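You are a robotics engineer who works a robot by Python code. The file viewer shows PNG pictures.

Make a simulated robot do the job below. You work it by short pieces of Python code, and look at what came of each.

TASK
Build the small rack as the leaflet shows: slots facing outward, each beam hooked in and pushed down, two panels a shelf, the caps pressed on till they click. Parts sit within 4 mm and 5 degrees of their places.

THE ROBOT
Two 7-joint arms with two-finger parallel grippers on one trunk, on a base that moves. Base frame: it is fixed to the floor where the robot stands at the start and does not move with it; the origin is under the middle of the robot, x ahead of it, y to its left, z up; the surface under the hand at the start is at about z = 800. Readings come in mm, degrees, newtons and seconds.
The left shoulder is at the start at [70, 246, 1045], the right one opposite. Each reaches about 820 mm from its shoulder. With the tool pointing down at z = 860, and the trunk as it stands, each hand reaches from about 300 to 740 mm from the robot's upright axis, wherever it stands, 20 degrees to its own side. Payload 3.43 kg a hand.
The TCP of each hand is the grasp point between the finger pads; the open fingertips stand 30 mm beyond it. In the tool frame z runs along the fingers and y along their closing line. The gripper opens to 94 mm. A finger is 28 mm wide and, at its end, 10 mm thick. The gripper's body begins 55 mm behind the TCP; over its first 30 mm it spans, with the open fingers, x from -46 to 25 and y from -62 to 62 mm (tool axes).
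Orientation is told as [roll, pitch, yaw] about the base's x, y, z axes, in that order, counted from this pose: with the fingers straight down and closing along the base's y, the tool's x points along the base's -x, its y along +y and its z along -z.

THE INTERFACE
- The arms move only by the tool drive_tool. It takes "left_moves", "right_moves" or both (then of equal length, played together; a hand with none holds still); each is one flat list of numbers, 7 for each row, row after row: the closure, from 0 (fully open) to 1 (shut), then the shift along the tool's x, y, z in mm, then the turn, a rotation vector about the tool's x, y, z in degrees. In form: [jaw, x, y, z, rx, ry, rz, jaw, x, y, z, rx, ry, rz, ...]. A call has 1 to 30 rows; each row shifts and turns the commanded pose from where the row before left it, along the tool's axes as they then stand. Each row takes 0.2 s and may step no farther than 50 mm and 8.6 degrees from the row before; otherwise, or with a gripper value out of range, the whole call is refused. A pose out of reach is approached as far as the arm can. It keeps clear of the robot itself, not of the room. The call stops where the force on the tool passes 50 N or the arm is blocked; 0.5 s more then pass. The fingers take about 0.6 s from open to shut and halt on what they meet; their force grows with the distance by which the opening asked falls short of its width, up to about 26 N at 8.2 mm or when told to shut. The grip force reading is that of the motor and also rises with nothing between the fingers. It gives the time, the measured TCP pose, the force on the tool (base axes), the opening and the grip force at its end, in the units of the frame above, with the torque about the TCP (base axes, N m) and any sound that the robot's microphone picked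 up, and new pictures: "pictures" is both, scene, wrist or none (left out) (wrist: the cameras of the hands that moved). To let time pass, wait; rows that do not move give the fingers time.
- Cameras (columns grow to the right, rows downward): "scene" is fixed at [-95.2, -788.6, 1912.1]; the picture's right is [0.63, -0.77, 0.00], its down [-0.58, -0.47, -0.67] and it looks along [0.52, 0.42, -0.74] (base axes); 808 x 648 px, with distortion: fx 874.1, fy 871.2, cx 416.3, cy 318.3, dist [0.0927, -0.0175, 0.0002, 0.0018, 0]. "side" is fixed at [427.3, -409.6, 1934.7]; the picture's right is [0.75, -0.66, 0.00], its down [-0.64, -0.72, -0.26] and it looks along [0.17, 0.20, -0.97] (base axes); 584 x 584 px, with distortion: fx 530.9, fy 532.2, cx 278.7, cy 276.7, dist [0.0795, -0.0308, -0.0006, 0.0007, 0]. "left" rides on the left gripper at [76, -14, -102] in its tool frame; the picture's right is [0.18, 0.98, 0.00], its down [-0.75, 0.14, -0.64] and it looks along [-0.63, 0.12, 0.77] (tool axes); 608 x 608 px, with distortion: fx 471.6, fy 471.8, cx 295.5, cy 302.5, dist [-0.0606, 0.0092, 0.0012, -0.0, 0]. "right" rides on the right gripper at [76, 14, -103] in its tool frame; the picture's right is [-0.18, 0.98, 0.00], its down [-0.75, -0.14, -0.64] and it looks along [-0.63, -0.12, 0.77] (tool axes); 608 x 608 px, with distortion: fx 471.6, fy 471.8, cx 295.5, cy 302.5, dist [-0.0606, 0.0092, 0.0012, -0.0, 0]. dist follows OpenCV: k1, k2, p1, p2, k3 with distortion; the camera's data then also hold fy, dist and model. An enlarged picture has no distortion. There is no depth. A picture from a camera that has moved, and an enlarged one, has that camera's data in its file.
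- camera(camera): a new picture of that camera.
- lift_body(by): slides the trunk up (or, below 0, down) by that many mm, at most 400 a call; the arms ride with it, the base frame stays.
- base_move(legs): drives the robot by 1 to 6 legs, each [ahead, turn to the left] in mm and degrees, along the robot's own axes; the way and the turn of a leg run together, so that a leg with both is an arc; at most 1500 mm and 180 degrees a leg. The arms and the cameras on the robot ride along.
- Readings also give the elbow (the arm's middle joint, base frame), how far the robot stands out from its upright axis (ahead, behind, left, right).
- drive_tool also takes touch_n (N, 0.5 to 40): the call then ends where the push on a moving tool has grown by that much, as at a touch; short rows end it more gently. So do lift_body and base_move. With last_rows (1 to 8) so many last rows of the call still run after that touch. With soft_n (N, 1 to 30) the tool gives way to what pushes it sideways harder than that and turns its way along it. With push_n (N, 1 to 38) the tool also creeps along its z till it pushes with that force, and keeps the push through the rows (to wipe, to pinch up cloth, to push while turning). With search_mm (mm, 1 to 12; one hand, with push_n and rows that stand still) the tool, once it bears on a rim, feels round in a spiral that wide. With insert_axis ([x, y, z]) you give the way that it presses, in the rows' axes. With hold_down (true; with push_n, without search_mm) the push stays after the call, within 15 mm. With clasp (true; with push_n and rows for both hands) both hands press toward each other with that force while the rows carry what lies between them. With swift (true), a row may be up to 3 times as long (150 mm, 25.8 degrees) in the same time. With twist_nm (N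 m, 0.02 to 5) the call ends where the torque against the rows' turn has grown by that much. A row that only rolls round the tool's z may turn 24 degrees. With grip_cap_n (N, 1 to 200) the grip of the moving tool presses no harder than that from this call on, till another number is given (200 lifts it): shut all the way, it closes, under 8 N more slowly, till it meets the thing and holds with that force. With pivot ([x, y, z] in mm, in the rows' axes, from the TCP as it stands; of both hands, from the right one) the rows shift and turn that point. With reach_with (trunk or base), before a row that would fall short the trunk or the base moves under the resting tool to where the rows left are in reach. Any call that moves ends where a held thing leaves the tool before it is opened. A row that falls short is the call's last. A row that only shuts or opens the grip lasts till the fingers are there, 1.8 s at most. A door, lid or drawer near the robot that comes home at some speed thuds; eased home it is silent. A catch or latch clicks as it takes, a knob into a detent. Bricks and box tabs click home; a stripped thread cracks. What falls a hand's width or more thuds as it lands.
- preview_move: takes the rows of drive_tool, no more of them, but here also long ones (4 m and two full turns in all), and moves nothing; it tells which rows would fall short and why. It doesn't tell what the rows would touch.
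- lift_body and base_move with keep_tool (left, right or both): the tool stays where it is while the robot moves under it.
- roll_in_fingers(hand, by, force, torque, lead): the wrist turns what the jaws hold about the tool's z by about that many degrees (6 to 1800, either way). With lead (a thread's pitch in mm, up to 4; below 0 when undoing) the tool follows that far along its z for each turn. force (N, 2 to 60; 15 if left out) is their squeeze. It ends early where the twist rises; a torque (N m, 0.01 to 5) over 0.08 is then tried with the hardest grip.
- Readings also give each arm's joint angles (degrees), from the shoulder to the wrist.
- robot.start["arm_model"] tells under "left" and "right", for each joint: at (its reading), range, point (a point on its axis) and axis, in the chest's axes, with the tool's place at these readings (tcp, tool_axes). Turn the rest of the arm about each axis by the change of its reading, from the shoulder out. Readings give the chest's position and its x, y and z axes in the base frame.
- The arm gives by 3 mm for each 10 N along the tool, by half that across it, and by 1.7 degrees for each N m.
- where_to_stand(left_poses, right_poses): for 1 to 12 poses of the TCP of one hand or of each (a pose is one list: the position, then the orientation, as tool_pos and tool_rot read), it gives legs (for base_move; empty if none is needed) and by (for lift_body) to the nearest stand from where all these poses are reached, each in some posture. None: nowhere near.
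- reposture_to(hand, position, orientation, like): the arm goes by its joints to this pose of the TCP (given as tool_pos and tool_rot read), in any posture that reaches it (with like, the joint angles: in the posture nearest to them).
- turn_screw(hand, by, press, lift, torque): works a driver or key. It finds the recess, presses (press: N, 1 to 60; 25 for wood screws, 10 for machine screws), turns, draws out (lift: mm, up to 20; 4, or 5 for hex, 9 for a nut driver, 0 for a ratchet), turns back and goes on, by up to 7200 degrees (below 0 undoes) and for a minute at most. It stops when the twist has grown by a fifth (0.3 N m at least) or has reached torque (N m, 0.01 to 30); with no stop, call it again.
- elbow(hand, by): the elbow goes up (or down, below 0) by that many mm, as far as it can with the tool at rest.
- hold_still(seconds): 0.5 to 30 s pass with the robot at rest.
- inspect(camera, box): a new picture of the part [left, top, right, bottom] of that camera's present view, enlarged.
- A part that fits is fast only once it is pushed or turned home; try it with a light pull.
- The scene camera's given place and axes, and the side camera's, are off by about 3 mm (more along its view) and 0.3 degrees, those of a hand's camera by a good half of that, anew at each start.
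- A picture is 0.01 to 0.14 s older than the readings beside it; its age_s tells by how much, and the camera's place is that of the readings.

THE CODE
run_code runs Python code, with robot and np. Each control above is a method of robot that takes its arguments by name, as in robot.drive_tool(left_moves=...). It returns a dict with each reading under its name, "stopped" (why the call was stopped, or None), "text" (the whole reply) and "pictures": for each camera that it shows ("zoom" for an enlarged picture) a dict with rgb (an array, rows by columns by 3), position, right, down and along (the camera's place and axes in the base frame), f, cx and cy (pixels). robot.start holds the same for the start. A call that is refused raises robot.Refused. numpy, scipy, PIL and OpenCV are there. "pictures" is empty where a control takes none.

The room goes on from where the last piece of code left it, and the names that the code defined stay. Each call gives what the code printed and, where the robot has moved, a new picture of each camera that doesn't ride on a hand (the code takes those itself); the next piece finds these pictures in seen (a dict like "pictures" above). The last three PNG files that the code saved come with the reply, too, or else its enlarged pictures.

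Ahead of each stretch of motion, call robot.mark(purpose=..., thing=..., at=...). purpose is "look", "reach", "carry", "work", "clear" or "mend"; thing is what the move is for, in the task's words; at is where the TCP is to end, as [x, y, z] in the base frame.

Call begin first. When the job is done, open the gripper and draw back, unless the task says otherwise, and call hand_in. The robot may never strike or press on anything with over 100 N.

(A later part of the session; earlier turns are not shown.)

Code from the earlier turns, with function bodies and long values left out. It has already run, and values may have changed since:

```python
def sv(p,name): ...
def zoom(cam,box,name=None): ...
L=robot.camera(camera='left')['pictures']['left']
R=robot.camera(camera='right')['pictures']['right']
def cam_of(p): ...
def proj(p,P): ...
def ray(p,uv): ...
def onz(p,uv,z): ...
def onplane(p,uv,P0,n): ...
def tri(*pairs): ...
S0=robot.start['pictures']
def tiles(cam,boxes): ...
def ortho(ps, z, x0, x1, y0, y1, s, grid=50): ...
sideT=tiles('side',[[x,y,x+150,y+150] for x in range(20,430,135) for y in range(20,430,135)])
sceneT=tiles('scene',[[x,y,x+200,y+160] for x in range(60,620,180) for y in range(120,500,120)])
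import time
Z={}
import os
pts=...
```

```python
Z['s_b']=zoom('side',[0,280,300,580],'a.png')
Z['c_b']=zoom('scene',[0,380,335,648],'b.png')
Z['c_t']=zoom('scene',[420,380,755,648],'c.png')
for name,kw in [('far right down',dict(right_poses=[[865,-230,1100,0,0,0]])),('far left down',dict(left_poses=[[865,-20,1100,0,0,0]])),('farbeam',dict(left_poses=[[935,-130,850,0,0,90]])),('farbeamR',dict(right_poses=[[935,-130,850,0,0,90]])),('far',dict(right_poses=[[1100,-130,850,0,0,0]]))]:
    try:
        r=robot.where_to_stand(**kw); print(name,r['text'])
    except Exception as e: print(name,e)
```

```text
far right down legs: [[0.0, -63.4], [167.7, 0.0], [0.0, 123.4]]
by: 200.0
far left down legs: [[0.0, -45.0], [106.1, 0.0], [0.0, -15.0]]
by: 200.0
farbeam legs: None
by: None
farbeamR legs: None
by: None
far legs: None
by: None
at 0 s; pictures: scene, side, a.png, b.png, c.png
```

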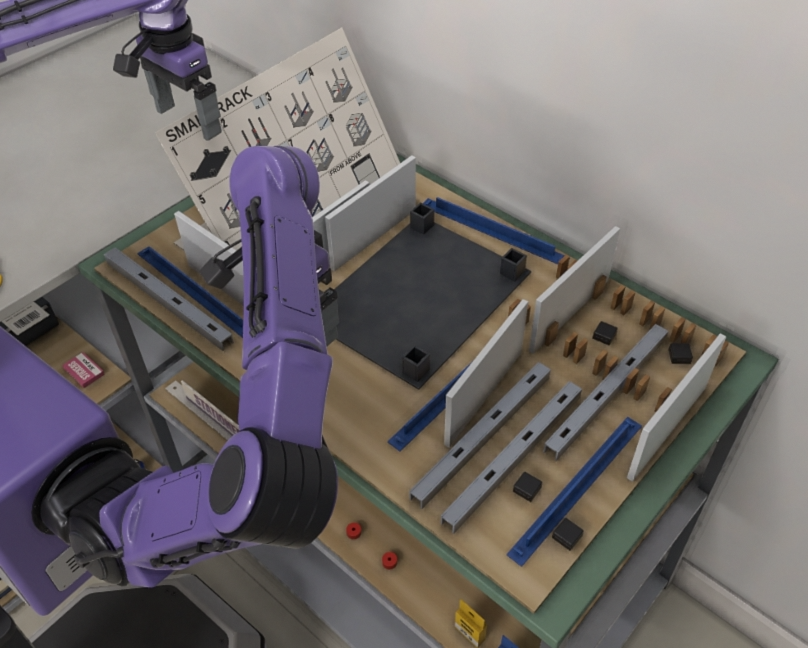

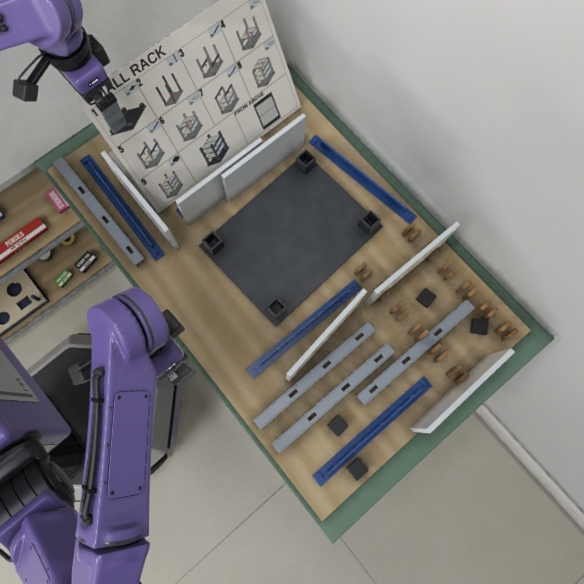

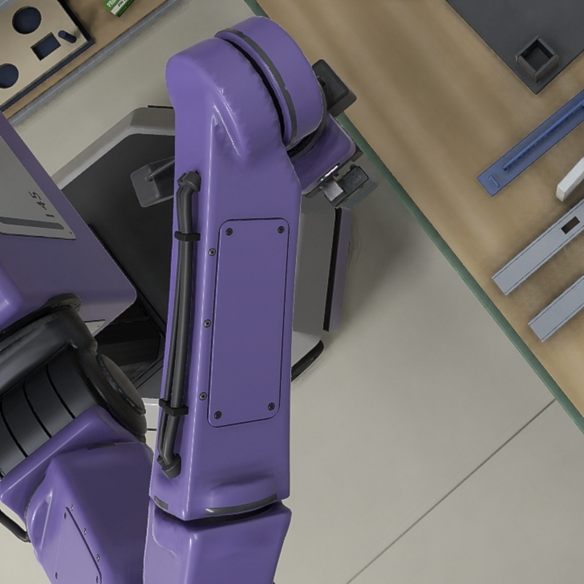

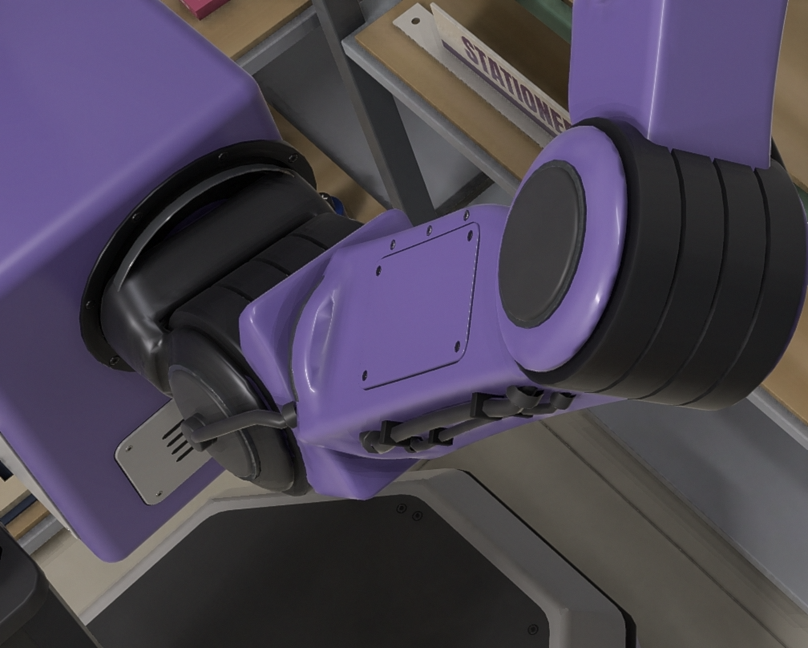

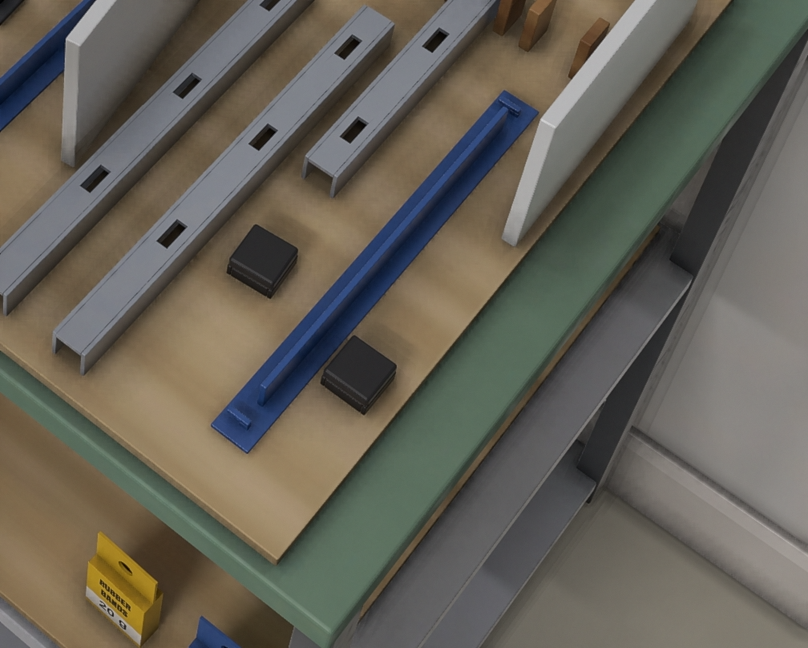

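```python
print(tri((Z['c_b'],(217,512)),(Z['s_b'],(135,132))))
print(tri((Z['c_b'],(203,500)),(Z['s_b'],(135,108))))
print(tri((Z['c_b'],(570,610)),(Z['s_b'],(325,330))))
for z in (200,250,300):
    print(z,[onz(Z['c_b'],uv,z) for uv in [(217,512),(408,492),(548,612)]],[onz(Z['s_b'],uv,z) for uv in [(135,132),(135,108),(325,330),(335,210),(350,210),(340,330)]])
a=ortho([S0['side'],Z['s_b']],250,-300,500,-450,450,.8); b=ortho([S0['scene'],Z['c_b']],250,-300,500,-450,450,.8)
sv(np.hstack([a,b]),'a.png')
```

```text
(array([ 86.8, 193.7, 247.1]), [np.float64(0.27133949968991605), np.float64(0.2713394996898216)])
(array([ 94.7, 254.6, 172.7]), [np.float64(1.6006807172077921), np.float64(1.600680717207663)])
(array([ 168.7, -258. ,  589.7]), [np.float64(29.22476730926583), np.float64(29.224767309265758)])
200 [array([ 91.8, 221.7, 200. ]), array([205.9, 111. , 200. ]), array([210.6, -58.2, 200. ])] [array([ 77.5, 210.2, 200. ]), array([100.8, 242.9, 200. ]), array([ 119.7, -242.4,  200. ]), array([ 246.9, -107.3,  200. ]), array([ 265.1, -123.3,  200. ]), array([ 137.4, -258. ,  200. ])]
250 [array([ 86.4, 192.2, 250. ]), array([197.1,  84.7, 250. ]), array([201.7, -79.6, 250. ])] [array([ 87.6, 192.4, 250. ]), array([110.2, 224.1, 250. ]), array([ 128.5, -247.3,  250. ]), array([ 252.1, -116. ,  250. ]), array([ 269.8, -131.6,  250. ]), array([ 145.8, -262.4,  250. ])]
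300 [array([ 80.9, 162.7, 300. ]), array([188.3,  58.4, 300. ]), array([ 192.7, -100.9,  300. ])] [array([ 97.7, 174.5, 300. ]), array([119.6, 205.3, 300. ]), array([ 137.4, -252.1,  300. ]), array([ 257.3, -124.7,  300. ]), array([ 274.5, -139.8,  300. ]), array([ 154.1, -266.8,  300. ])]
at 0 s; pictures: a.png
```

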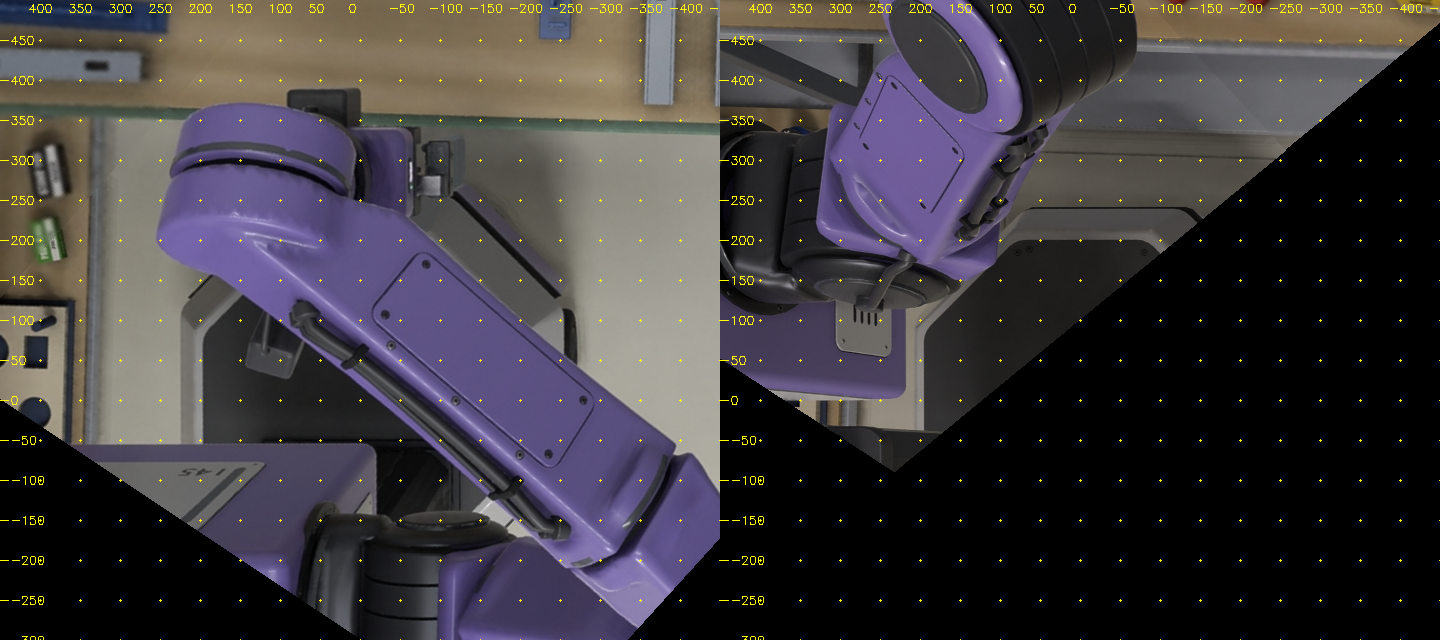

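```python
sv(ortho([S0['side']]+sideT,816,350,1020,-650,-250,1.8),'a.png')
sv(ortho([S0['side']]+sideT,816,350,1020,-300,400,1.8),'b.png')
```

```text
at 0 s; pictures: a.png, b.png
```

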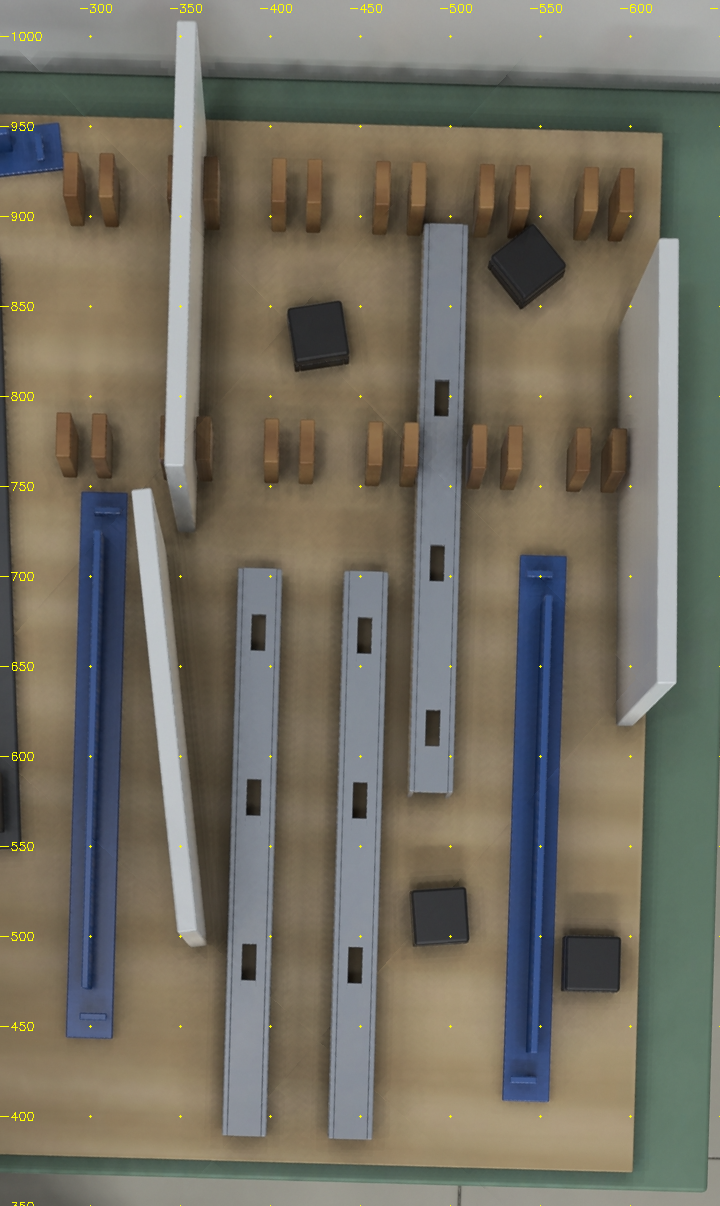

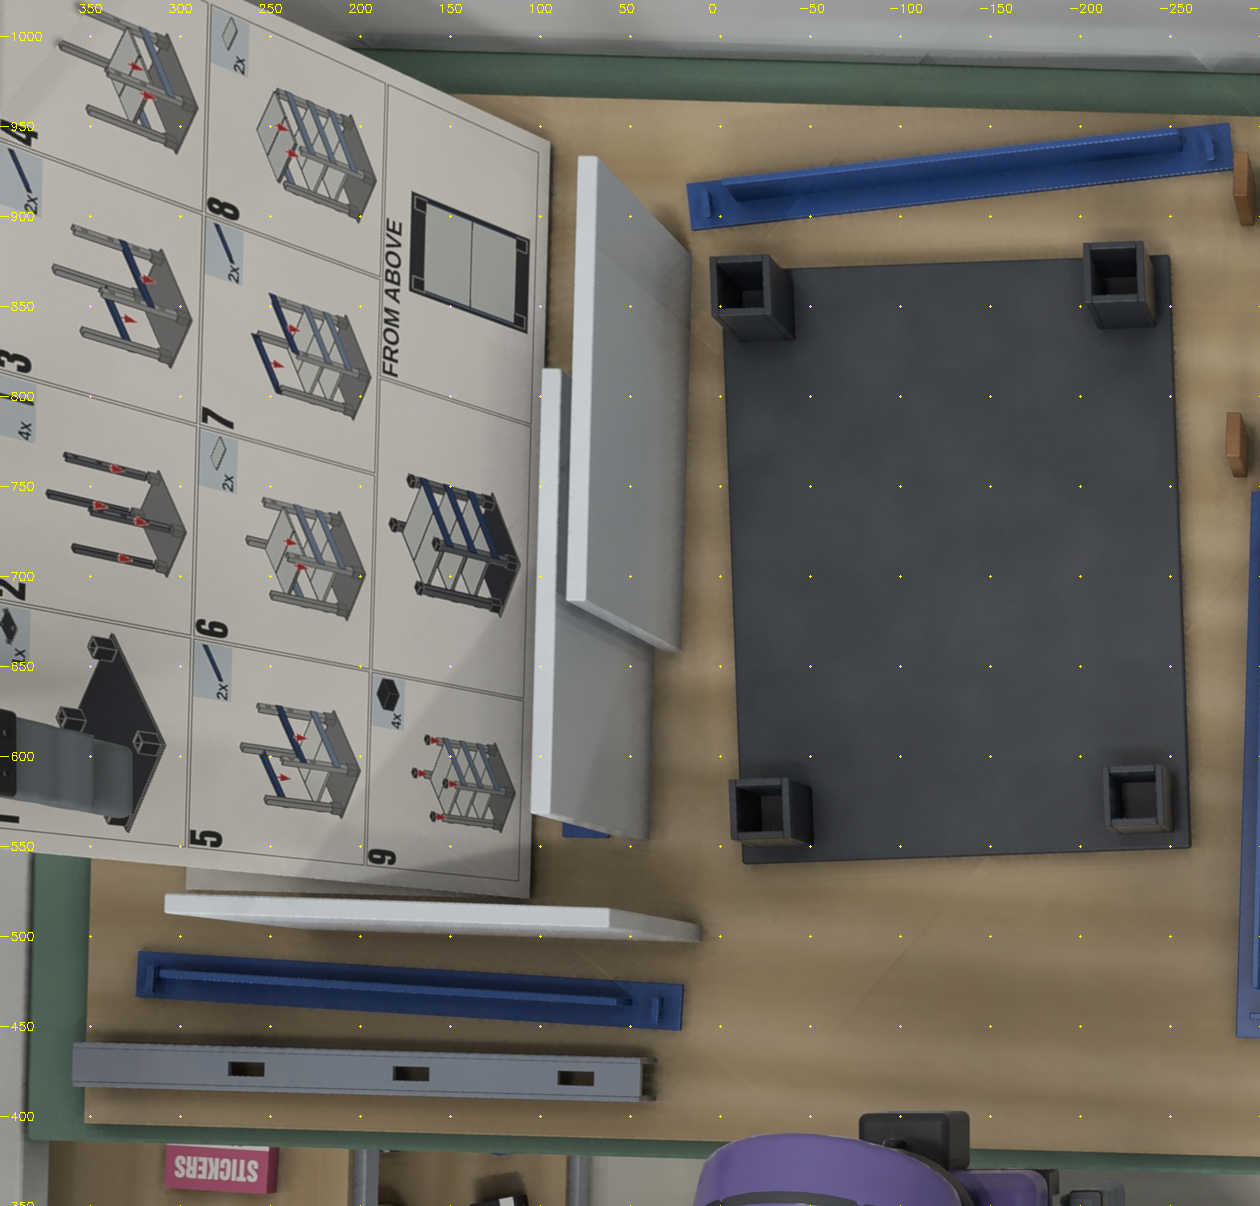

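```python
lib=r'''
import numpy as np, cv2, copy
from scipy.spatial.transform import Rotation as Ro
from scipy.optimize import least_squares
from scipy.ndimage import map_coordinates, gaussian_filter1d
def rv(v): return Ro.from_rotvec(np.radians(np.array(v,float))).as_matrix()
def tov(R): return np.degrees(Ro.from_matrix(R).as_rotvec())
def Rx(a): return rv([a,0,0])
def Ry(a): return rv([0,a,0])
def Rz(a): return rv([0,0,a])
def T(R=None,p=(0,0,0)):
    M=np.eye(4)
    if R is not None: M[:3,:3]=R
    M[:3,3]=p; return M
def inv(M):
    N=np.eye(4);N[:3,:3]=M[:3,:3].T;N[:3,3]=-M[:3,:3].T@M[:3,3];return N
def ap(M,P): return np.array(P,float)@M[:3,:3].T+M[:3,3]
R0=np.diag([-1.,1,-1])
def rpy2R(r): return Ro.from_euler('xyz',r,degrees=True).as_matrix()@R0
def R2rpy(R): return Ro.from_matrix(R@R0.T).as_euler('xyz',degrees=True)
def unit(v): v=np.array(v,float); return v/np.linalg.norm(v)
CAL={k:np.zeros(6) for k in ['scene','side','left','right']}
def camT(p,cal=None):
    cal=CAL if cal is None else cal
    R=np.stack([p['right'],p['down'],p['along']],1); U,_,Vt=np.linalg.svd(R); R=U@Vt
    c=cal[p['cam']]
    return T(R,p['position'])@T(rv(c[3:]),c[:3])
def cproj(p,P,cal=None,M=None):
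    if M is None: M=camT(p,cal)
    d=(np.atleast_2d(P)-M[:3,3])@M[:3,:3]
    z=np.maximum(d[:,2],1e-3);a=d[:,0]/z;b=d[:,1]/z
    if p.get('dist') is not None:
        k1,k2,p1,p2,k3=p['dist']; r2=np.minimum(a*a+b*b,2.); rad=1+k1*r2+k2*r2*r2
        a,b=a*rad+2*p1*a*b+p2*(r2+2*a*a), b*rad+p1*(r2+2*b*b)+2*p2*a*b
    return np.stack([p['f']*a+p['cx']+p.get('off',0),p.get('fy',p['f'])*b+p['cy']+p.get('off',0)],1)
def corr(p):
    M=camT(p); q=dict(p); q['position']=M[:3,3];q['right']=M[:3,0];q['down']=M[:3,1];q['along']=M[:3,2]; return q
D=dict(pw=24.,pd=24.,pL=310.,pt=2.5,s0=95.,sp=90.,sl=20.,sw=8.,
 bL=304.,bh=26.,bt=3.,ll=252.,lw=20.,lt=4.,lz=0.,hx=140.,hw=4.,hs=3.5,ht=3.,h1=7.,h0=1.,h2=-8.,
 aL=222.,aw=124.,at=10., cw=31.,ch=16.,
 BL=327.,BW=248.,Bt=4.,sa=140.,sb=101.,so=33.,si=25.,sh=40.)
def B(x0,x1,y0,y1,z0,z1,kind='box'): return (np.array([x0,y0,z0],float),np.array([x1,y1,z1],float),kind)
def shape(kind,D):
    d=D
    if kind=='post':
        w=d['pw']/2;e=d['pd']/2;t=d['pt'];L=d['pL']
        bs=[B(-w,-w+t,-e,e,0,L),B(w-t,w,-e,e,0,L),B(-w+t,w-t,e-t,e,0,L)]
        for i in range(3):
            z=d['s0']+i*d['sp']; bs.append(B(-d['sw']/2,d['sw']/2,e+.01,e+.02,z-d['sl']/2,z+d['sl']/2,'mark'))
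        return bs
    if kind=='beam':
        bs=[B(-d['bL']/2,d['bL']/2,0,d['bt'],-d['bh']/2,d['bh']/2),B(-d['ll']/2,d['ll']/2,-d['lw'],0,d['lz']-d['lt']/2,d['lz']+d['lt']/2)]
        for s in (-1,1):
            x=s*d['hx'];w=d['hw']/2
            bs+=[B(x-w,x+w,-d['hs'],0,d['h0'],d['h1']),B(x-w,x+w,-d['hs']-d['ht'],-d['hs'],d['h2'],d['h1'])]
        return bs
    if kind=='panel': return [B(-d['aw']/2,d['aw']/2,-d['aL']/2,d['aL']/2,-d['at']/2,d['at']/2)]
    if kind=='cap': return [B(-d['cw']/2,d['cw']/2,-d['cw']/2,d['cw']/2,0,d['ch'])]
    if kind=='base':
        bs=[B(-d['BL']/2,d['BL']/2,-d['BW']/2,d['BW']/2,0,d['Bt'])]
        o=d['so']/2;i=d['si']/2;z0=d['Bt'];z1=z0+d['sh']
        for x in (-d['sa'],d['sa']):
            for y in (-d['sb'],d['sb']):
                bs+=[B(x-o,x+o,y-o,y-i,z0,z1),B(x-o,x+o,y+i,y+o,z0,z1),B(x-o,x-i,y-i,y+i,z0,z1),B(x+i,x+o,y-i,y+i,z0,z1)]
        return bs
    return kind(D) if callable(kind) else SH[kind]
SH={}
EDG=[(ax,s1,s2) for ax in range(3) for s1 in (0,1) for s2 in (0,1)]
def occl(o,P,parts,D,eps=.4):
    m=np.zeros(len(P),bool)
    for n,(kind,M) in parts.items():
        Mi=inv(M);ol=ap(Mi,o);Pl=ap(Mi,P);d=Pl-ol;Ln=np.linalg.norm(d,axis=1);d=d/Ln[:,None];d[np.abs(d)<1e-9]=1e-9
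        for lo,hi,k in shape(kind,D):
            if k!='box':continue
            t0=(lo+.03-ol)/d;t1=(hi-.03-ol)/d
            tn=np.minimum(t0,t1).max(1);tf=np.maximum(t0,t1).min(1)
            m|=(tn<tf)&(tn<Ln-eps)&(tn>0)
    return m
def samples(p,name,parts,D,step=9,occ=None,sil=False):
    kind,M=parts[name];C=camT(p);o=C[:3,3];ol=ap(inv(M),o);h,w=p['rgb'].shape[:2];out=[]
    bs=shape(kind,D)
    for bi,(lo,hi,k) in enumerate(bs):
        for ax,s1,s2 in EDG:
            a1,a2=(ax+1)%3,(ax+2)%3
            f1=ol[a1]>hi[a1] if s1 else ol[a1]<lo[a1]; f2=ol[a2]>hi[a2] if s2 else ol[a2]<lo[a2]
            if not(f1 or f2):continue
            if k=='mark' and (ax==1 or (s1 if a1==1 else s2)==0): continue
            if sil and f1 and f2 and k=='box': continue
            u0=np.zeros(3);u0[a1]=s1;u0[a2]=s2;u1=u0.copy();u1[ax]=1
            e=ap(M,[lo+u0*(hi-lo),lo+u1*(hi-lo)])
            dist=max(np.linalg.norm(e.mean(0)-o),60);n=int(min(400,(hi-lo)[ax]*p['f']/dist/step))
            if n<1: n=1
            ts=(np.arange(n)+.5)/n
            ts=ts[(ts*(hi-lo)[ax]>1)&((1-ts)*(hi-lo)[ax]>1)]
            for t in ts:
                u=u0.copy();u[ax]=t;out.append((bi,ax,*u,1. if (f1!=f2 or k=='mark') else .5))
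    if not out: return None
    out=np.array(out);P=spts(out,kind,M,D);uv=cproj(p,P,M=C);zc=(P-o)@C[:3,2]
    m=(uv[:,0]>6)&(uv[:,0]<w-7)&(uv[:,1]>6)&(uv[:,1]<h-7)&(zc>20)
    out=out[m];P=P[m]
    if len(P)==0:return None
    allp=dict(parts); allp.update(p.get('occ',{}))
    if occ: allp.update(occ)
    m=~occl(o,P,allp,D);out=out[m];P=P[m]
    if len(P)==0:return None
    uv=cproj(p,P,M=C);tg=cproj(p,P+M[:3,:3].T[out[:,1].astype(int)]*.5,M=C)-uv
    ln=np.linalg.norm(tg,axis=1);sc=p['f']/((P-o)@C[:3,2]);m=ln>.1*sc
    if not m.any(): return None
    return out[m],uv[m],tg[m]/ln[m,None],sc[m]
def spts(S,kind,M,D):
    bs=shape(kind,D);lo=np.array([b[0] for b in bs]);hi=np.array([b[1] for b in bs]);bi=S[:,0].astype(int)
    return ap(M,lo[bi]+S[:,2:5]*(hi[bi]-lo[bi]))
def measure(p,name,parts,D,win,step=9,sil=False,thr=1.5):
    s=samples(p,name,parts,D,step,sil=sil)
    if s is None:return None
    S,uv,tg,sc=s;nr=np.stack([-tg[:,1],tg[:,0]],1)
    if 'g' not in p: p['g']=(np.sqrt(p['rgb'].astype(np.float32)/255)*255).astype(np.float16)
    g=p['g'].astype(np.float32)
    wp=np.maximum(win*sc,2.0);W=int(min(60,np.ceil(wp.max())+3));ks=np.arange(-W,W+.01,.5);ts=np.arange(-4,4.1,2)
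    X=uv[:,None,None,:]+nr[:,None,None,:]*ks[None,:,None,None]+tg[:,None,None,:]*ts[None,None,:,None]
    X=X.astype(np.float32).reshape(len(uv),-1,2)
    pr=np.concatenate([cv2.remap(g,X[i:i+20000,:,0],X[i:i+20000,:,1],cv2.INTER_LINEAR,borderMode=cv2.BORDER_REPLICATE) for i in range(0,len(X),20000)]).reshape(len(uv),len(ks),len(ts),3).mean(2)
    G=np.sqrt((gaussian_filter1d(pr,1.6,axis=1,order=1)**2).mean(2))*2
    pk=np.zeros_like(G,bool);pk[:,1:-1]=(G[:,1:-1]>=G[:,2:])&(G[:,1:-1]>G[:,:-2])
    score=np.sqrt(G)*pk*np.exp(-.5*(ks[None]/wp[:,None]*1.3)**2)*(np.abs(ks[None])<=wp[:,None])
    j=np.clip(score.argmax(1),1,len(ks)-2);i=np.arange(len(j));ok=(score[i,j]>0)&(G[i,j]>thr)
    den=G[i,j-1]-2*G[i,j]+G[i,j+1];off=np.clip(.5*(G[i,j-1]-G[i,j+1])/np.where(np.abs(den)<1e-6,1,den),-1,1)
    k=ks[j]+off*.5
    if not ok.any():return None
    return dict(p=p,name=name,S=S[ok],uv=(uv+nr*k[:,None])[ok],n=nr[ok],sc=sc[ok],w=(S[:,5]*np.minimum(1,G[i,j]/5))[ok],frac=ok.mean())
def fit(pics,parts,free,dims=(),cams=(),wins=(3,1.5,.8),step=9,names=None,extra=None,sil=False,verbose=True,commit=True,camsig=None,groups=None):
    """free: name -> 6 prior sigmas (world shift xyz, world rot xyz about part origin; 0 = fixed)"""
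    names=names or list(free); P0={n:parts[n][1].copy() for n in parts}
    idx=[];sig=[];x0=[]
    for n,s in free.items():
        for i in range(6):
            if s[i]>0: idx.append(('p',n,i));sig.append(s[i]);x0.append(0.)
    for k in dims: idx.append(('d',k,0));sig.append(3.);x0.append(D[k])
    for c in cams:
        s=camsig or ([3,3,5,.3,.3,.3] if c in('scene','side') else [1.7,1.7,2.5,.17,.17,.17])
        for i in range(6): idx.append(('c',c,i));sig.append(s[i]);x0.append(0.)
    x0=np.array(x0);sig=np.array(sig,float);x=x0.copy()
    for j,(t,n,i) in enumerate(idx):
        if t=='c':x[j]=CAL[n][i]
    def unpack(x):
        d=dict(D);cal={k:v.copy() for k,v in CAL.items()};dl={n:np.zeros(6) for n in free}
        for v,(t,n,i) in zip(x,idx):
            if t=='p':dl[n][i]=v
            elif t=='d':d[n]=v
            else:cal[n][i]=v
        ps=dict(parts)
        for n in free:
            Dm=T(None,P0[n][:3,3]+dl[n][:3])@T(rv(dl[n][3:]))@T(None,-P0[n][:3,3])
            for m in [n]+list((groups or {}).get(n,[])): ps[m]=(parts[m][0],Dm@P0[m])
        return ps,d,cal
    cal0={k:v.copy() for k,v in CAL.items()}
    for win in wins:
        ps,d,cal=unpack(x);CAL.update(cal)
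        ms=[m for p in pics for n in names if (n in p['only'] if 'only' in p else True) for m in [measure(p,n,ps,d,win,step,sil)] if m is not None]
        def res(x,raw=False,only=None):
            ps,d,cal=unpack(x);r=[];Cs={}
            for m in (ms if only is None else only):
                k=id(m['p'])
                if k not in Cs:Cs[k]=camT(m['p'],cal)
                uv=cproj(m['p'],spts(m['S'],*ps[m['name']],d),M=Cs[k]);r.append(((uv-m['uv'])*m['n']).sum(1)/m['sc'])
            if raw:return r
            return np.concatenate(r) if r else np.zeros(0)
        if not ms: print('no edges'); return parts,None
        Wt=np.concatenate([m['w'] for m in ms]);offs=np.cumsum([0]+[len(m['w']) for m in ms])
        for it in range(4):
            r=res(x)
            if it%2==0:
                J=np.zeros((len(r),len(x)))
                for j,(t,n,i) in enumerate(idx):
                    sel=[q for q,m in enumerate(ms) if t=='d' or (t=='p' and (m['name']==n or m['name'] in (groups or {}).get(n,[]))) or (t=='c' and m['p']['cam']==n)]
                    if not sel: continue
                    xx=x.copy();xx[j]+=1e-3;rr=res(xx,True,[ms[q] for q in sel])
                    for q,v in zip(sel,rr):J[offs[q]:offs[q+1],j]=(v-r[offs[q]:offs[q+1]])/1e-3
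            w=Wt/(1+(r/(win*.3))**2)/1.0**2
            A=J.T@(J*w[:,None])+np.diag(1/sig**2);b=J.T@(w*r)+(x-x0)/sig**2
            if extra:
                e=extra(*unpack(x));Je=np.stack([(extra(*unpack(x+np.eye(len(x))[j]*1e-3))-e)/1e-3 for j in range(len(x))],1);A+=Je.T@Je;b+=Je.T@e
            x=x-np.linalg.solve(A,b)
    ps,d,cal=unpack(x);CAL.update(cal);sd=np.sqrt(np.diag(np.linalg.inv(A)));rr=res(x,True)
    if verbose:
        for n in names:
            s=''
            for c in CAL:
                v=[r for r,m in zip(rr,ms) if m['name']==n and m['p']['cam']==c]
                if v: v=np.concatenate(v);s+=' %s:%d/%.2f'%(c,len(v),np.median(np.abs(v)))
            dl=[round(x[j],2) for j,(t,m,i) in enumerate(idx) if t=='p' and m==n];sdd=[round(sd[j],2) for j,(t,m,i) in enumerate(idx) if t=='p' and m==n]
            print(n,np.round(ps[n][1][:3,3],1),'moved',np.array2string(np.array(dl),precision=2),'sd',np.array2string(np.array(sdd),precision=2),s)
        if dims:print({k:round(float(d[k]),2) for k in dims})
        for c in cams:print(c,np.array2string(cal[c],precision=2))
    if commit: parts.update(ps);D.update(d)
    else: CAL.update(cal0)
    return ps,ms
def overlay(p,parts,names=None,ms=None,step=4,scale=1):
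    im=np.ascontiguousarray(p['rgb']).copy()
    im=(255*(im/255.)**.7).astype(np.uint8)
    if scale!=1: im=cv2.resize(im,None,fx=scale,fy=scale,interpolation=cv2.INTER_CUBIC)
    for n in names or parts:
        s=samples(p,n,parts,D,step)
        if s is None:continue
        for u in (s[1]+.5)*scale-.5: im[int(round(u[1])),int(round(u[0]))]=(255,255,0)
    return im
'''
open('lib.py','w').write(lib); exec(lib)
for p in sideT:p['cam']='side'
for p in sceneT:p['cam']='scene'
L['cam']='left';R['cam']='right'
for c in ('scene','side'): S0[c]['cam']=c
def zoom(cam,box,name=None):
    r=robot.inspect(camera=cam,box=[int(round(b)) for b in box]); p=r['pictures']['zoom']; p['cam']=cam
    if name: sv(p,name)
    return p
ZT=814.
def cols(x,y): x=unit(x);y=unit(np.array(y,float)-x*(x@np.array(y,float)));return np.stack([x,y,np.cross(x,y)],1)
def lift(xy,z,z0=816):
    o=S0['side']['position']; P=np.array([xy[0],xy[1],z0]); return o+(P-o)*(z-o[2])/(z0-o[2])
def lpost(b,t):
    b=lift(b,ZT+24);t=lift(t,ZT+24);z=unit(t-b);y=np.array([0,0,1.]);return ('post',T(np.stack([np.cross(y,z),y,z],1),b-[0,0,12]))
def lbeam(a,b,up):
    a=np.array([*a,ZT+3]);b=np.array([*b,ZT+3]);x=unit(b-a);y=np.array([0,0,-1.])
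    if np.cross(x,y)@np.array([*up,0])<0:x=-x
    return ('beam',T(cols(x,y),(a+b)/2))
def spanel(a,b):
    a=lift(a,ZT+124);b=lift(b,ZT+124);return ('panel',T(cols([0,0,-1],b-a),(a+b)/2-[0,0,62]))
PT={'base':('base',T(Rz(1.8),[710,-131,ZT])),
'P1':lpost((389,-385.5),(704,-394.5)),'P2':lpost((387.5,-444.5),(702.5,-453.5)),'P3':lpost((895.5,-497.5),(580,-489)),'P4':lpost((428,360),(420,44)),
'B1':lbeam((479,324),(461,21),(1,0)),'B2':lbeam((555,74),(858,65),(0,-1)),'B3':lbeam((905,17),(938.5,-284),(1,0)),'B4':lbeam((443.5,-299.5),(746.5,-307.5),(0,1)),'B5':lbeam((409,-542),(711.5,-551.5),(0,-1)),
'A1':spanel((518,308),(510,62)),'A2':spanel((568,100),(815,94)),'A3':spanel((687,80),(933,73.5)),'A4':spanel((503,-354),(748,-328.5)),'A5':spanel((762,-347),(1008,-353.5)),'A6':spanel((641,-620),(887,-621))}
for n,(xy,a) in {'C1':((511.5,-494),2),'C2':((485,-578),0),'C3':((835,-426),6),'C4':((874,-543),40)}.items():
    PT[n]=('cap',T(Rz(a),lift(xy,ZT+16)-[0,0,16]))
sv(overlay(S0['side'],PT,scale=2,step=2),'a.png'); sv(overlay(S0['scene'],PT,scale=2,step=2),'b.png')
```

```text
at 0 s; pictures: a.png, b.png
```

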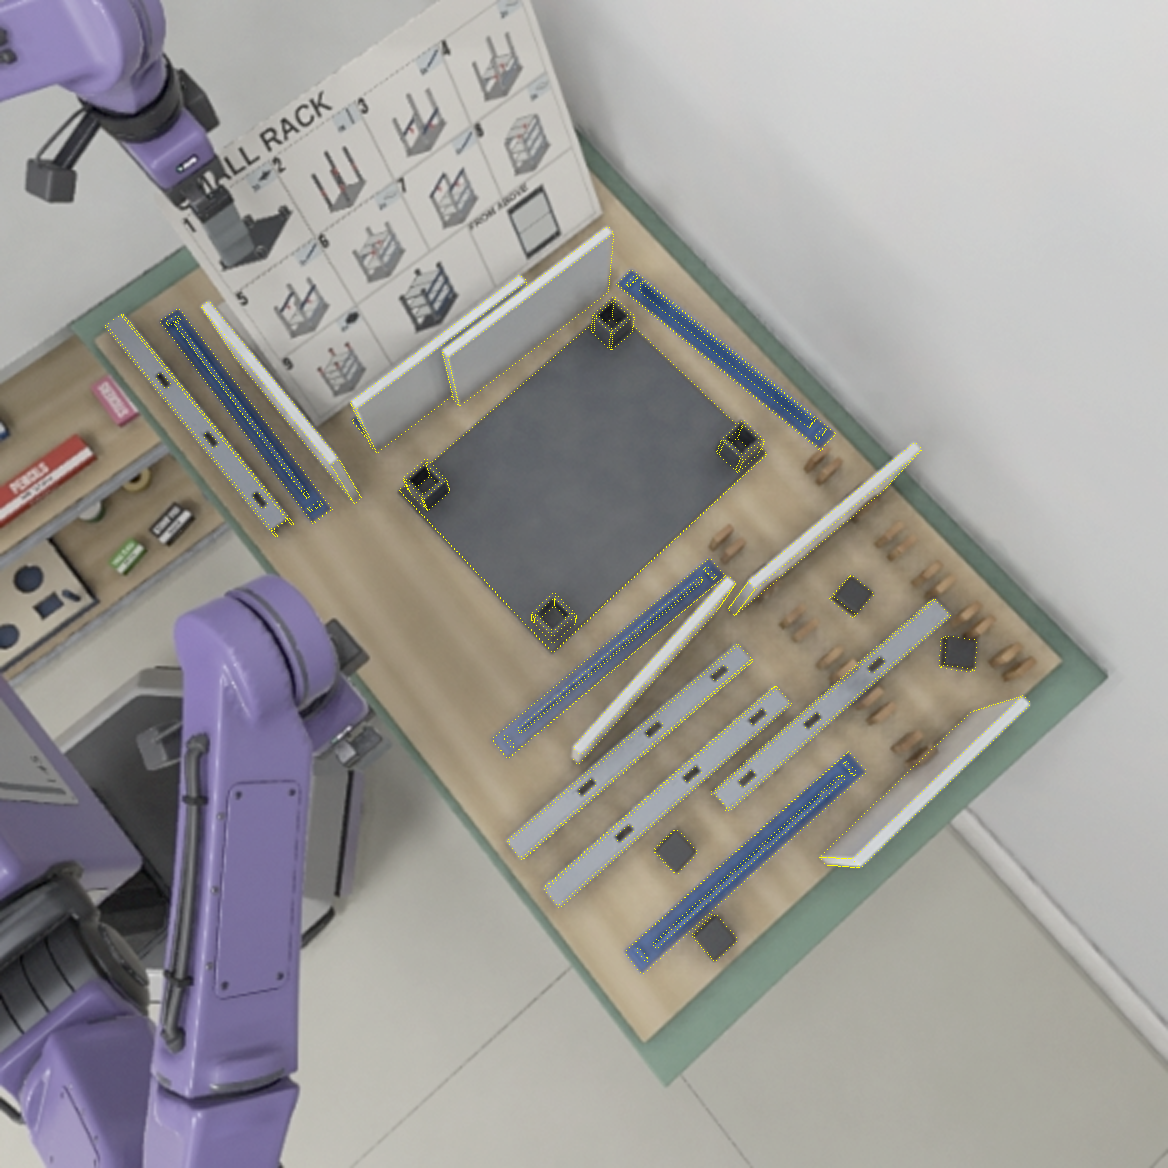

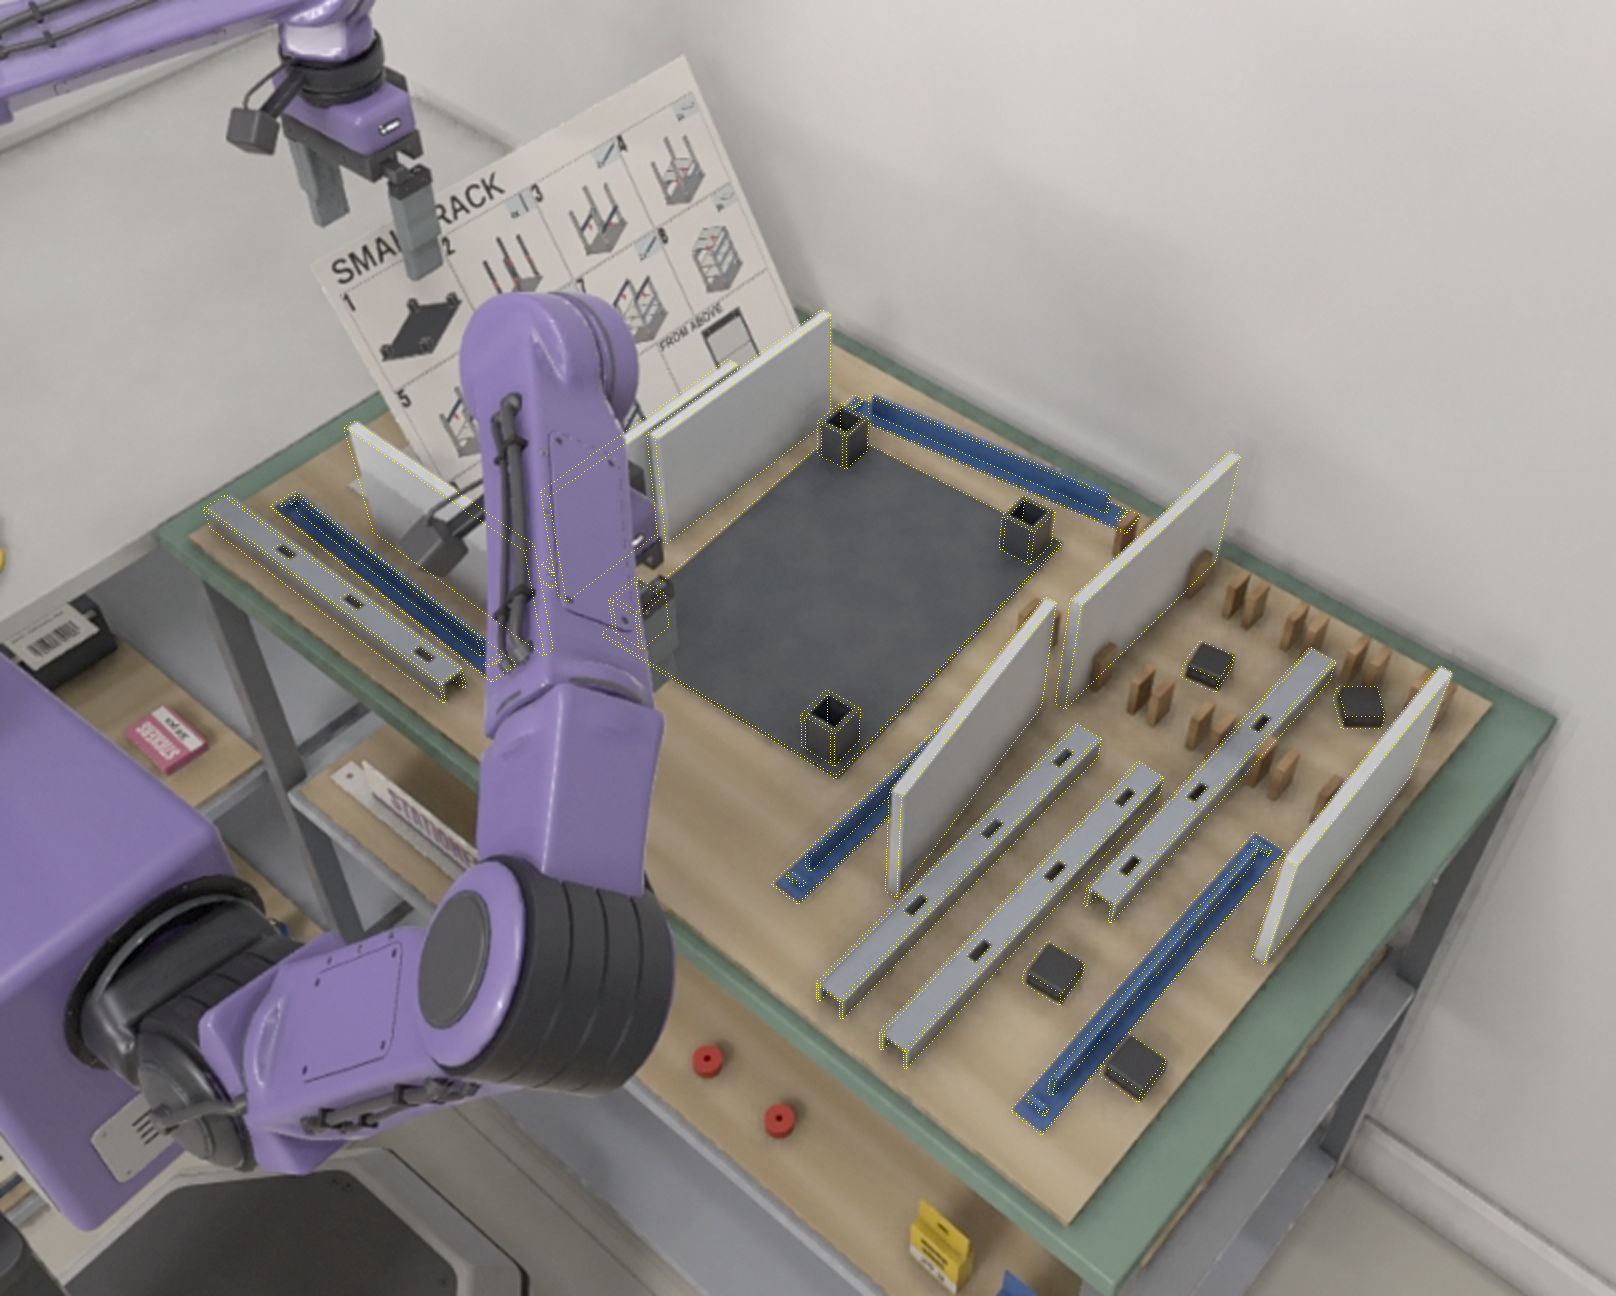

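```python
lib2=r'''
AM=robot.start['arm_model']
def chestT(st): return T(np.array(st['chest axes']).T,st['chest position'])
def _rod(a,t):
    K=np.array([[0,-a[2],a[1]],[a[2],0,-a[0]],[-a[1],a[0],0]]);return np.eye(3)+np.sin(t)*K+(1-np.cos(t))*K@K
ARM={}
for h in AM:
    m=AM[h];ax=np.array([unit(a) for a in m['axis']]);U,_,Vt=np.linalg.svd(np.array(m['tool_axes']).T)
    ARM[h]=dict(at=np.array(m['at']),ax=ax,pt=np.array(m['point']),tool=T(U@Vt,m['tcp']),lo=np.array(m['range'])[:,0],hi=np.array(m['range'])[:,1])
def fk(h,q,C,full=False):
    a=ARM[h];M=C.copy();Ms=[];dq=np.radians(np.array(q)-a['at']);axs=np.zeros((7,3));pts=np.zeros((7,3))
    for i in range(7):
        axs[i]=M[:3,:3]@a['ax'][i];pts[i]=M[:3,:3]@a['pt'][i]+M[:3,3]
        R=_rod(a['ax'][i],dq[i]);N=np.eye(4);N[:3,:3]=R;N[:3,3]=a['pt'][i]-R@a['pt'][i];M=M@N;Ms.append(M)
    Tt=M@a['tool']
    return (Tt,Ms,axs,pts) if full else Tt
def toolT(st,h): return T(rpy2R(st[h+'_tool_rot']),st[h+'_tool_pos'])
def handshape(h,op):
    s=-1 if h=='left' else 1;o=op/2
    bs=[]
    for g in(-1,1):
        for (z0,z1,t) in[(-5,30,10),(-55,-5,18)]:
            y=sorted([g*o,g*(o+t)]);bs.append(B(-14,14,y[0],y[1],z0,z1))
    bs+=[B(-46,25,-62,62,-85,-55),B(-46,30,-50,50,-135,-85),B(55,105,s*14-24,s*14+24,-140,-92),B(25,60,s*14-10,s*14+10,-150,-115)]
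    return bs
def segbox(a,b,r):
    z=unit(b-a);x=unit(np.cross(z,[.1,.2,1]));Ln=np.linalg.norm(b-a)
    return ((lambda D,r=r,Ln=Ln:[B(-r,r,-r,r,-r*.8,Ln+r*.8)]),T(np.stack([x,np.cross(z,x),z],1),a))
def robocc(st,skip=()):
    o={}
    for h in('left','right'):
        Tt,Ms,axs,pts=fk(h,st[h+'_joint angles'],chestT(st),True);op=st[h+'_opening']
        o[h+'hand']=((lambda D,h=h,op=op:handshape(h,op)),toolT(st,h))
        o[h+'up']=segbox(pts[1],pts[3],60);o[h+'fo']=segbox(pts[3],pts[5],52);o[h+'wr']=segbox(pts[5],ap(Tt,[0,0,-150]),48)
    return o
'''
open('lib2.py','w').write(lib2); exec(lib2)
ST=robot.start
for h in ('left','right'): print(fk(h,ST[h+'_joint angles'],chestT(ST))[:3,3],ST[h+'_tool_pos'])
oc=robocc(ST)
a=zoom('scene',[95,0,255,150]); b=zoom('side',[0,0,160,160])
sv(overlay(a,oc,['lefthand']),'a.png');sv(overlay(b,oc,['lefthand']),'b.png'); sv(overlay(L,oc,['lefthand']),'c.png')
```

```text
[ 543.6  183.9 1147. ] [544.2, 184.0, 1146.4]
[ 365.8 -213.5 1128.1] [365.9, -213.1, 1127.3]
at 0 s; pictures: a.png, b.png, c.png
```

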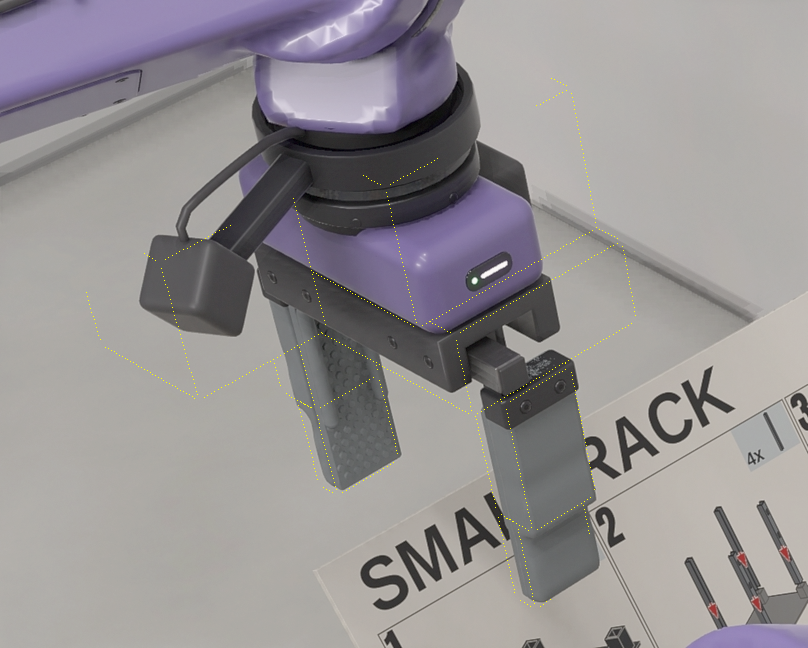

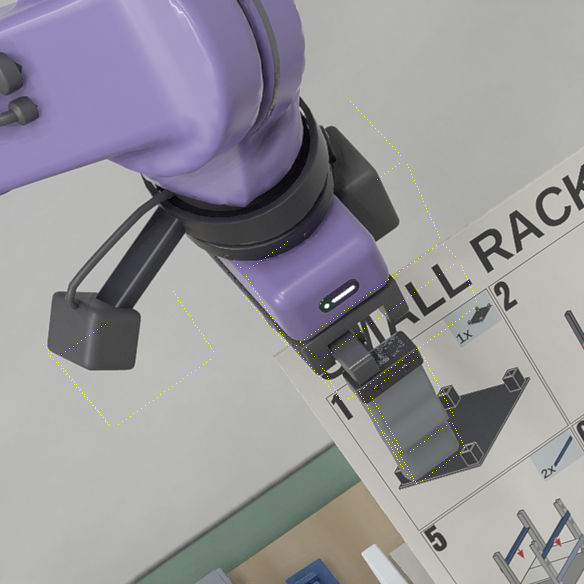

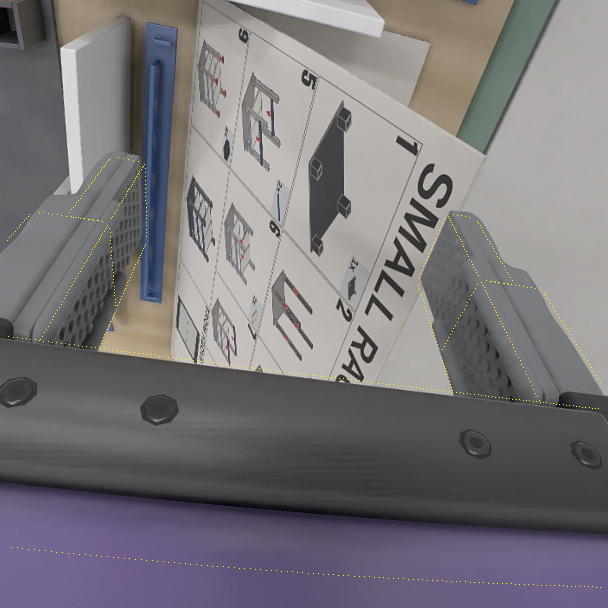

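```python
Ti=inv(toolT(ST,'left'))
for nm,u,v in [('cam1',(140,300),(48,355)),('cam2',(240,335),(135,370)),('cam3',(255,262),(140,310)),('cam4',(155,238),(55,292)),('body1',(450,392),(328,378)),('body2',(552,275),(390,277)),('step',(533,532),(402,455)),('tip',(533,603),(415,484)),('tip2',(598,568),(460,452)),('box',(525,165),(385,175)),('carr',(503,428),(372,402))]:
    X,res=tri((a,u),(b,v)); print(nm,ap(Ti,X),np.array(res))
def handshape(h,op):
    s=-1 if h=='left' else 1;o=op/2
    bs=[]
    for g in(-1,1):
        for (z0,z1,t) in[(6,30,10),(-55,6,16)]:
            y=sorted([g*o,g*(o+t)]);bs.append(B(-14,14,y[0],y[1],z0,z1))
    bs+=[B(-25,25,-52,52,-108,-55),B(-46,-25,-25,25,-115,-65),B(-40,40,-40,40,-150,-108),B(66,110,s*16-20,s*16+20,-136,-93),B(35,75,s*10-10,s*10+10,-148,-115)]
    return bs
oc=robocc(ST)
LT=[zoom('left',[x,y,x+160,y+160]) for x,y in [(0,0),(60,140),(200,0),(340,0)]]
RT=[zoom('right',[x,y,x+160,y+160]) for x,y in [(0,100),(150,100),(150,240),(290,180),(450,60),(0,220)]]
pics0=sideT+sceneT+LT+RT
for p in pics0:p['occ']=oc
D['ZT']=814.
def lowest(kind,M,d):
    return min(ap(M,np.array([[x,y,z] for x in(lo[0],hi[0]) for y in(lo[1],hi[1]) for z in(lo[2],hi[2])]))[:,2].min() for lo,hi,k in shape(kind,d))
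def ontable(ps,d,cal): return np.array([(lowest(*ps[n],d)-d['ZT'])*20 for n in ps])
t=time.time()
free={n:[4,4,6,0,0,2] for n in PT}
_=fit(pics0,PT,free,dims=['ZT','pd','pL','aw','aL','bL','ch','cw','BL','BW','sa','sb','lw'],cams=['scene','side','left','right'],wins=(4,3,2),step=16,extra=ontable)
print(time.time()-t)
```

```text
cam1 [ 105.3  -19.5 -120.4] [1.1 1.1]
cam2 [  83.   -32.4 -102.4] [1.3 1.3]
cam3 [  67.   -24.6 -117.4] [1.7 1.7]
cam4 [  87.6   -6.2 -128.5] [1.8 1.8]
body1 [ 23.2 -50.3 -57.8] [0.3 0.3]
body2 [-22.5 -48.9 -79.7] [3.1 3.1]
step [ 14.4 -65.3  -5.6] [0.5 0.5]
tip [ 15.1 -58.7  26.4] [0.3 0.3]
tip2 [-10.7 -61.5  24.8] [0.9 0.9]
box [-45.1 -18.8 -96.5] [0.2 0.2]
carr [ 14.4 -62.2 -44.6] [0.3 0.3]
Traceback (most recent call last):
  File "code17", line 15, in <module>
    RT=[zoom('right',[x,y,x+160,y+160]) for x,y in [(0,100),(150,100),(150,240),(290,180),(450,60),(0,220)]]
        ~~~~^^^^^^^^^^^^^^^^^^^^^^^^^^^
  File "code15", line 215, in zoom
    r=robot.inspect(camera=cam,box=[int(round(b)) for b in box]); p=r['pictures']['zoom']; p['cam']=cam
Refused: 610 is not a number from 0 to 608
at 0 s; pictures: 076_zoom.png, 077_zoom.png, 078_zoom.png
```

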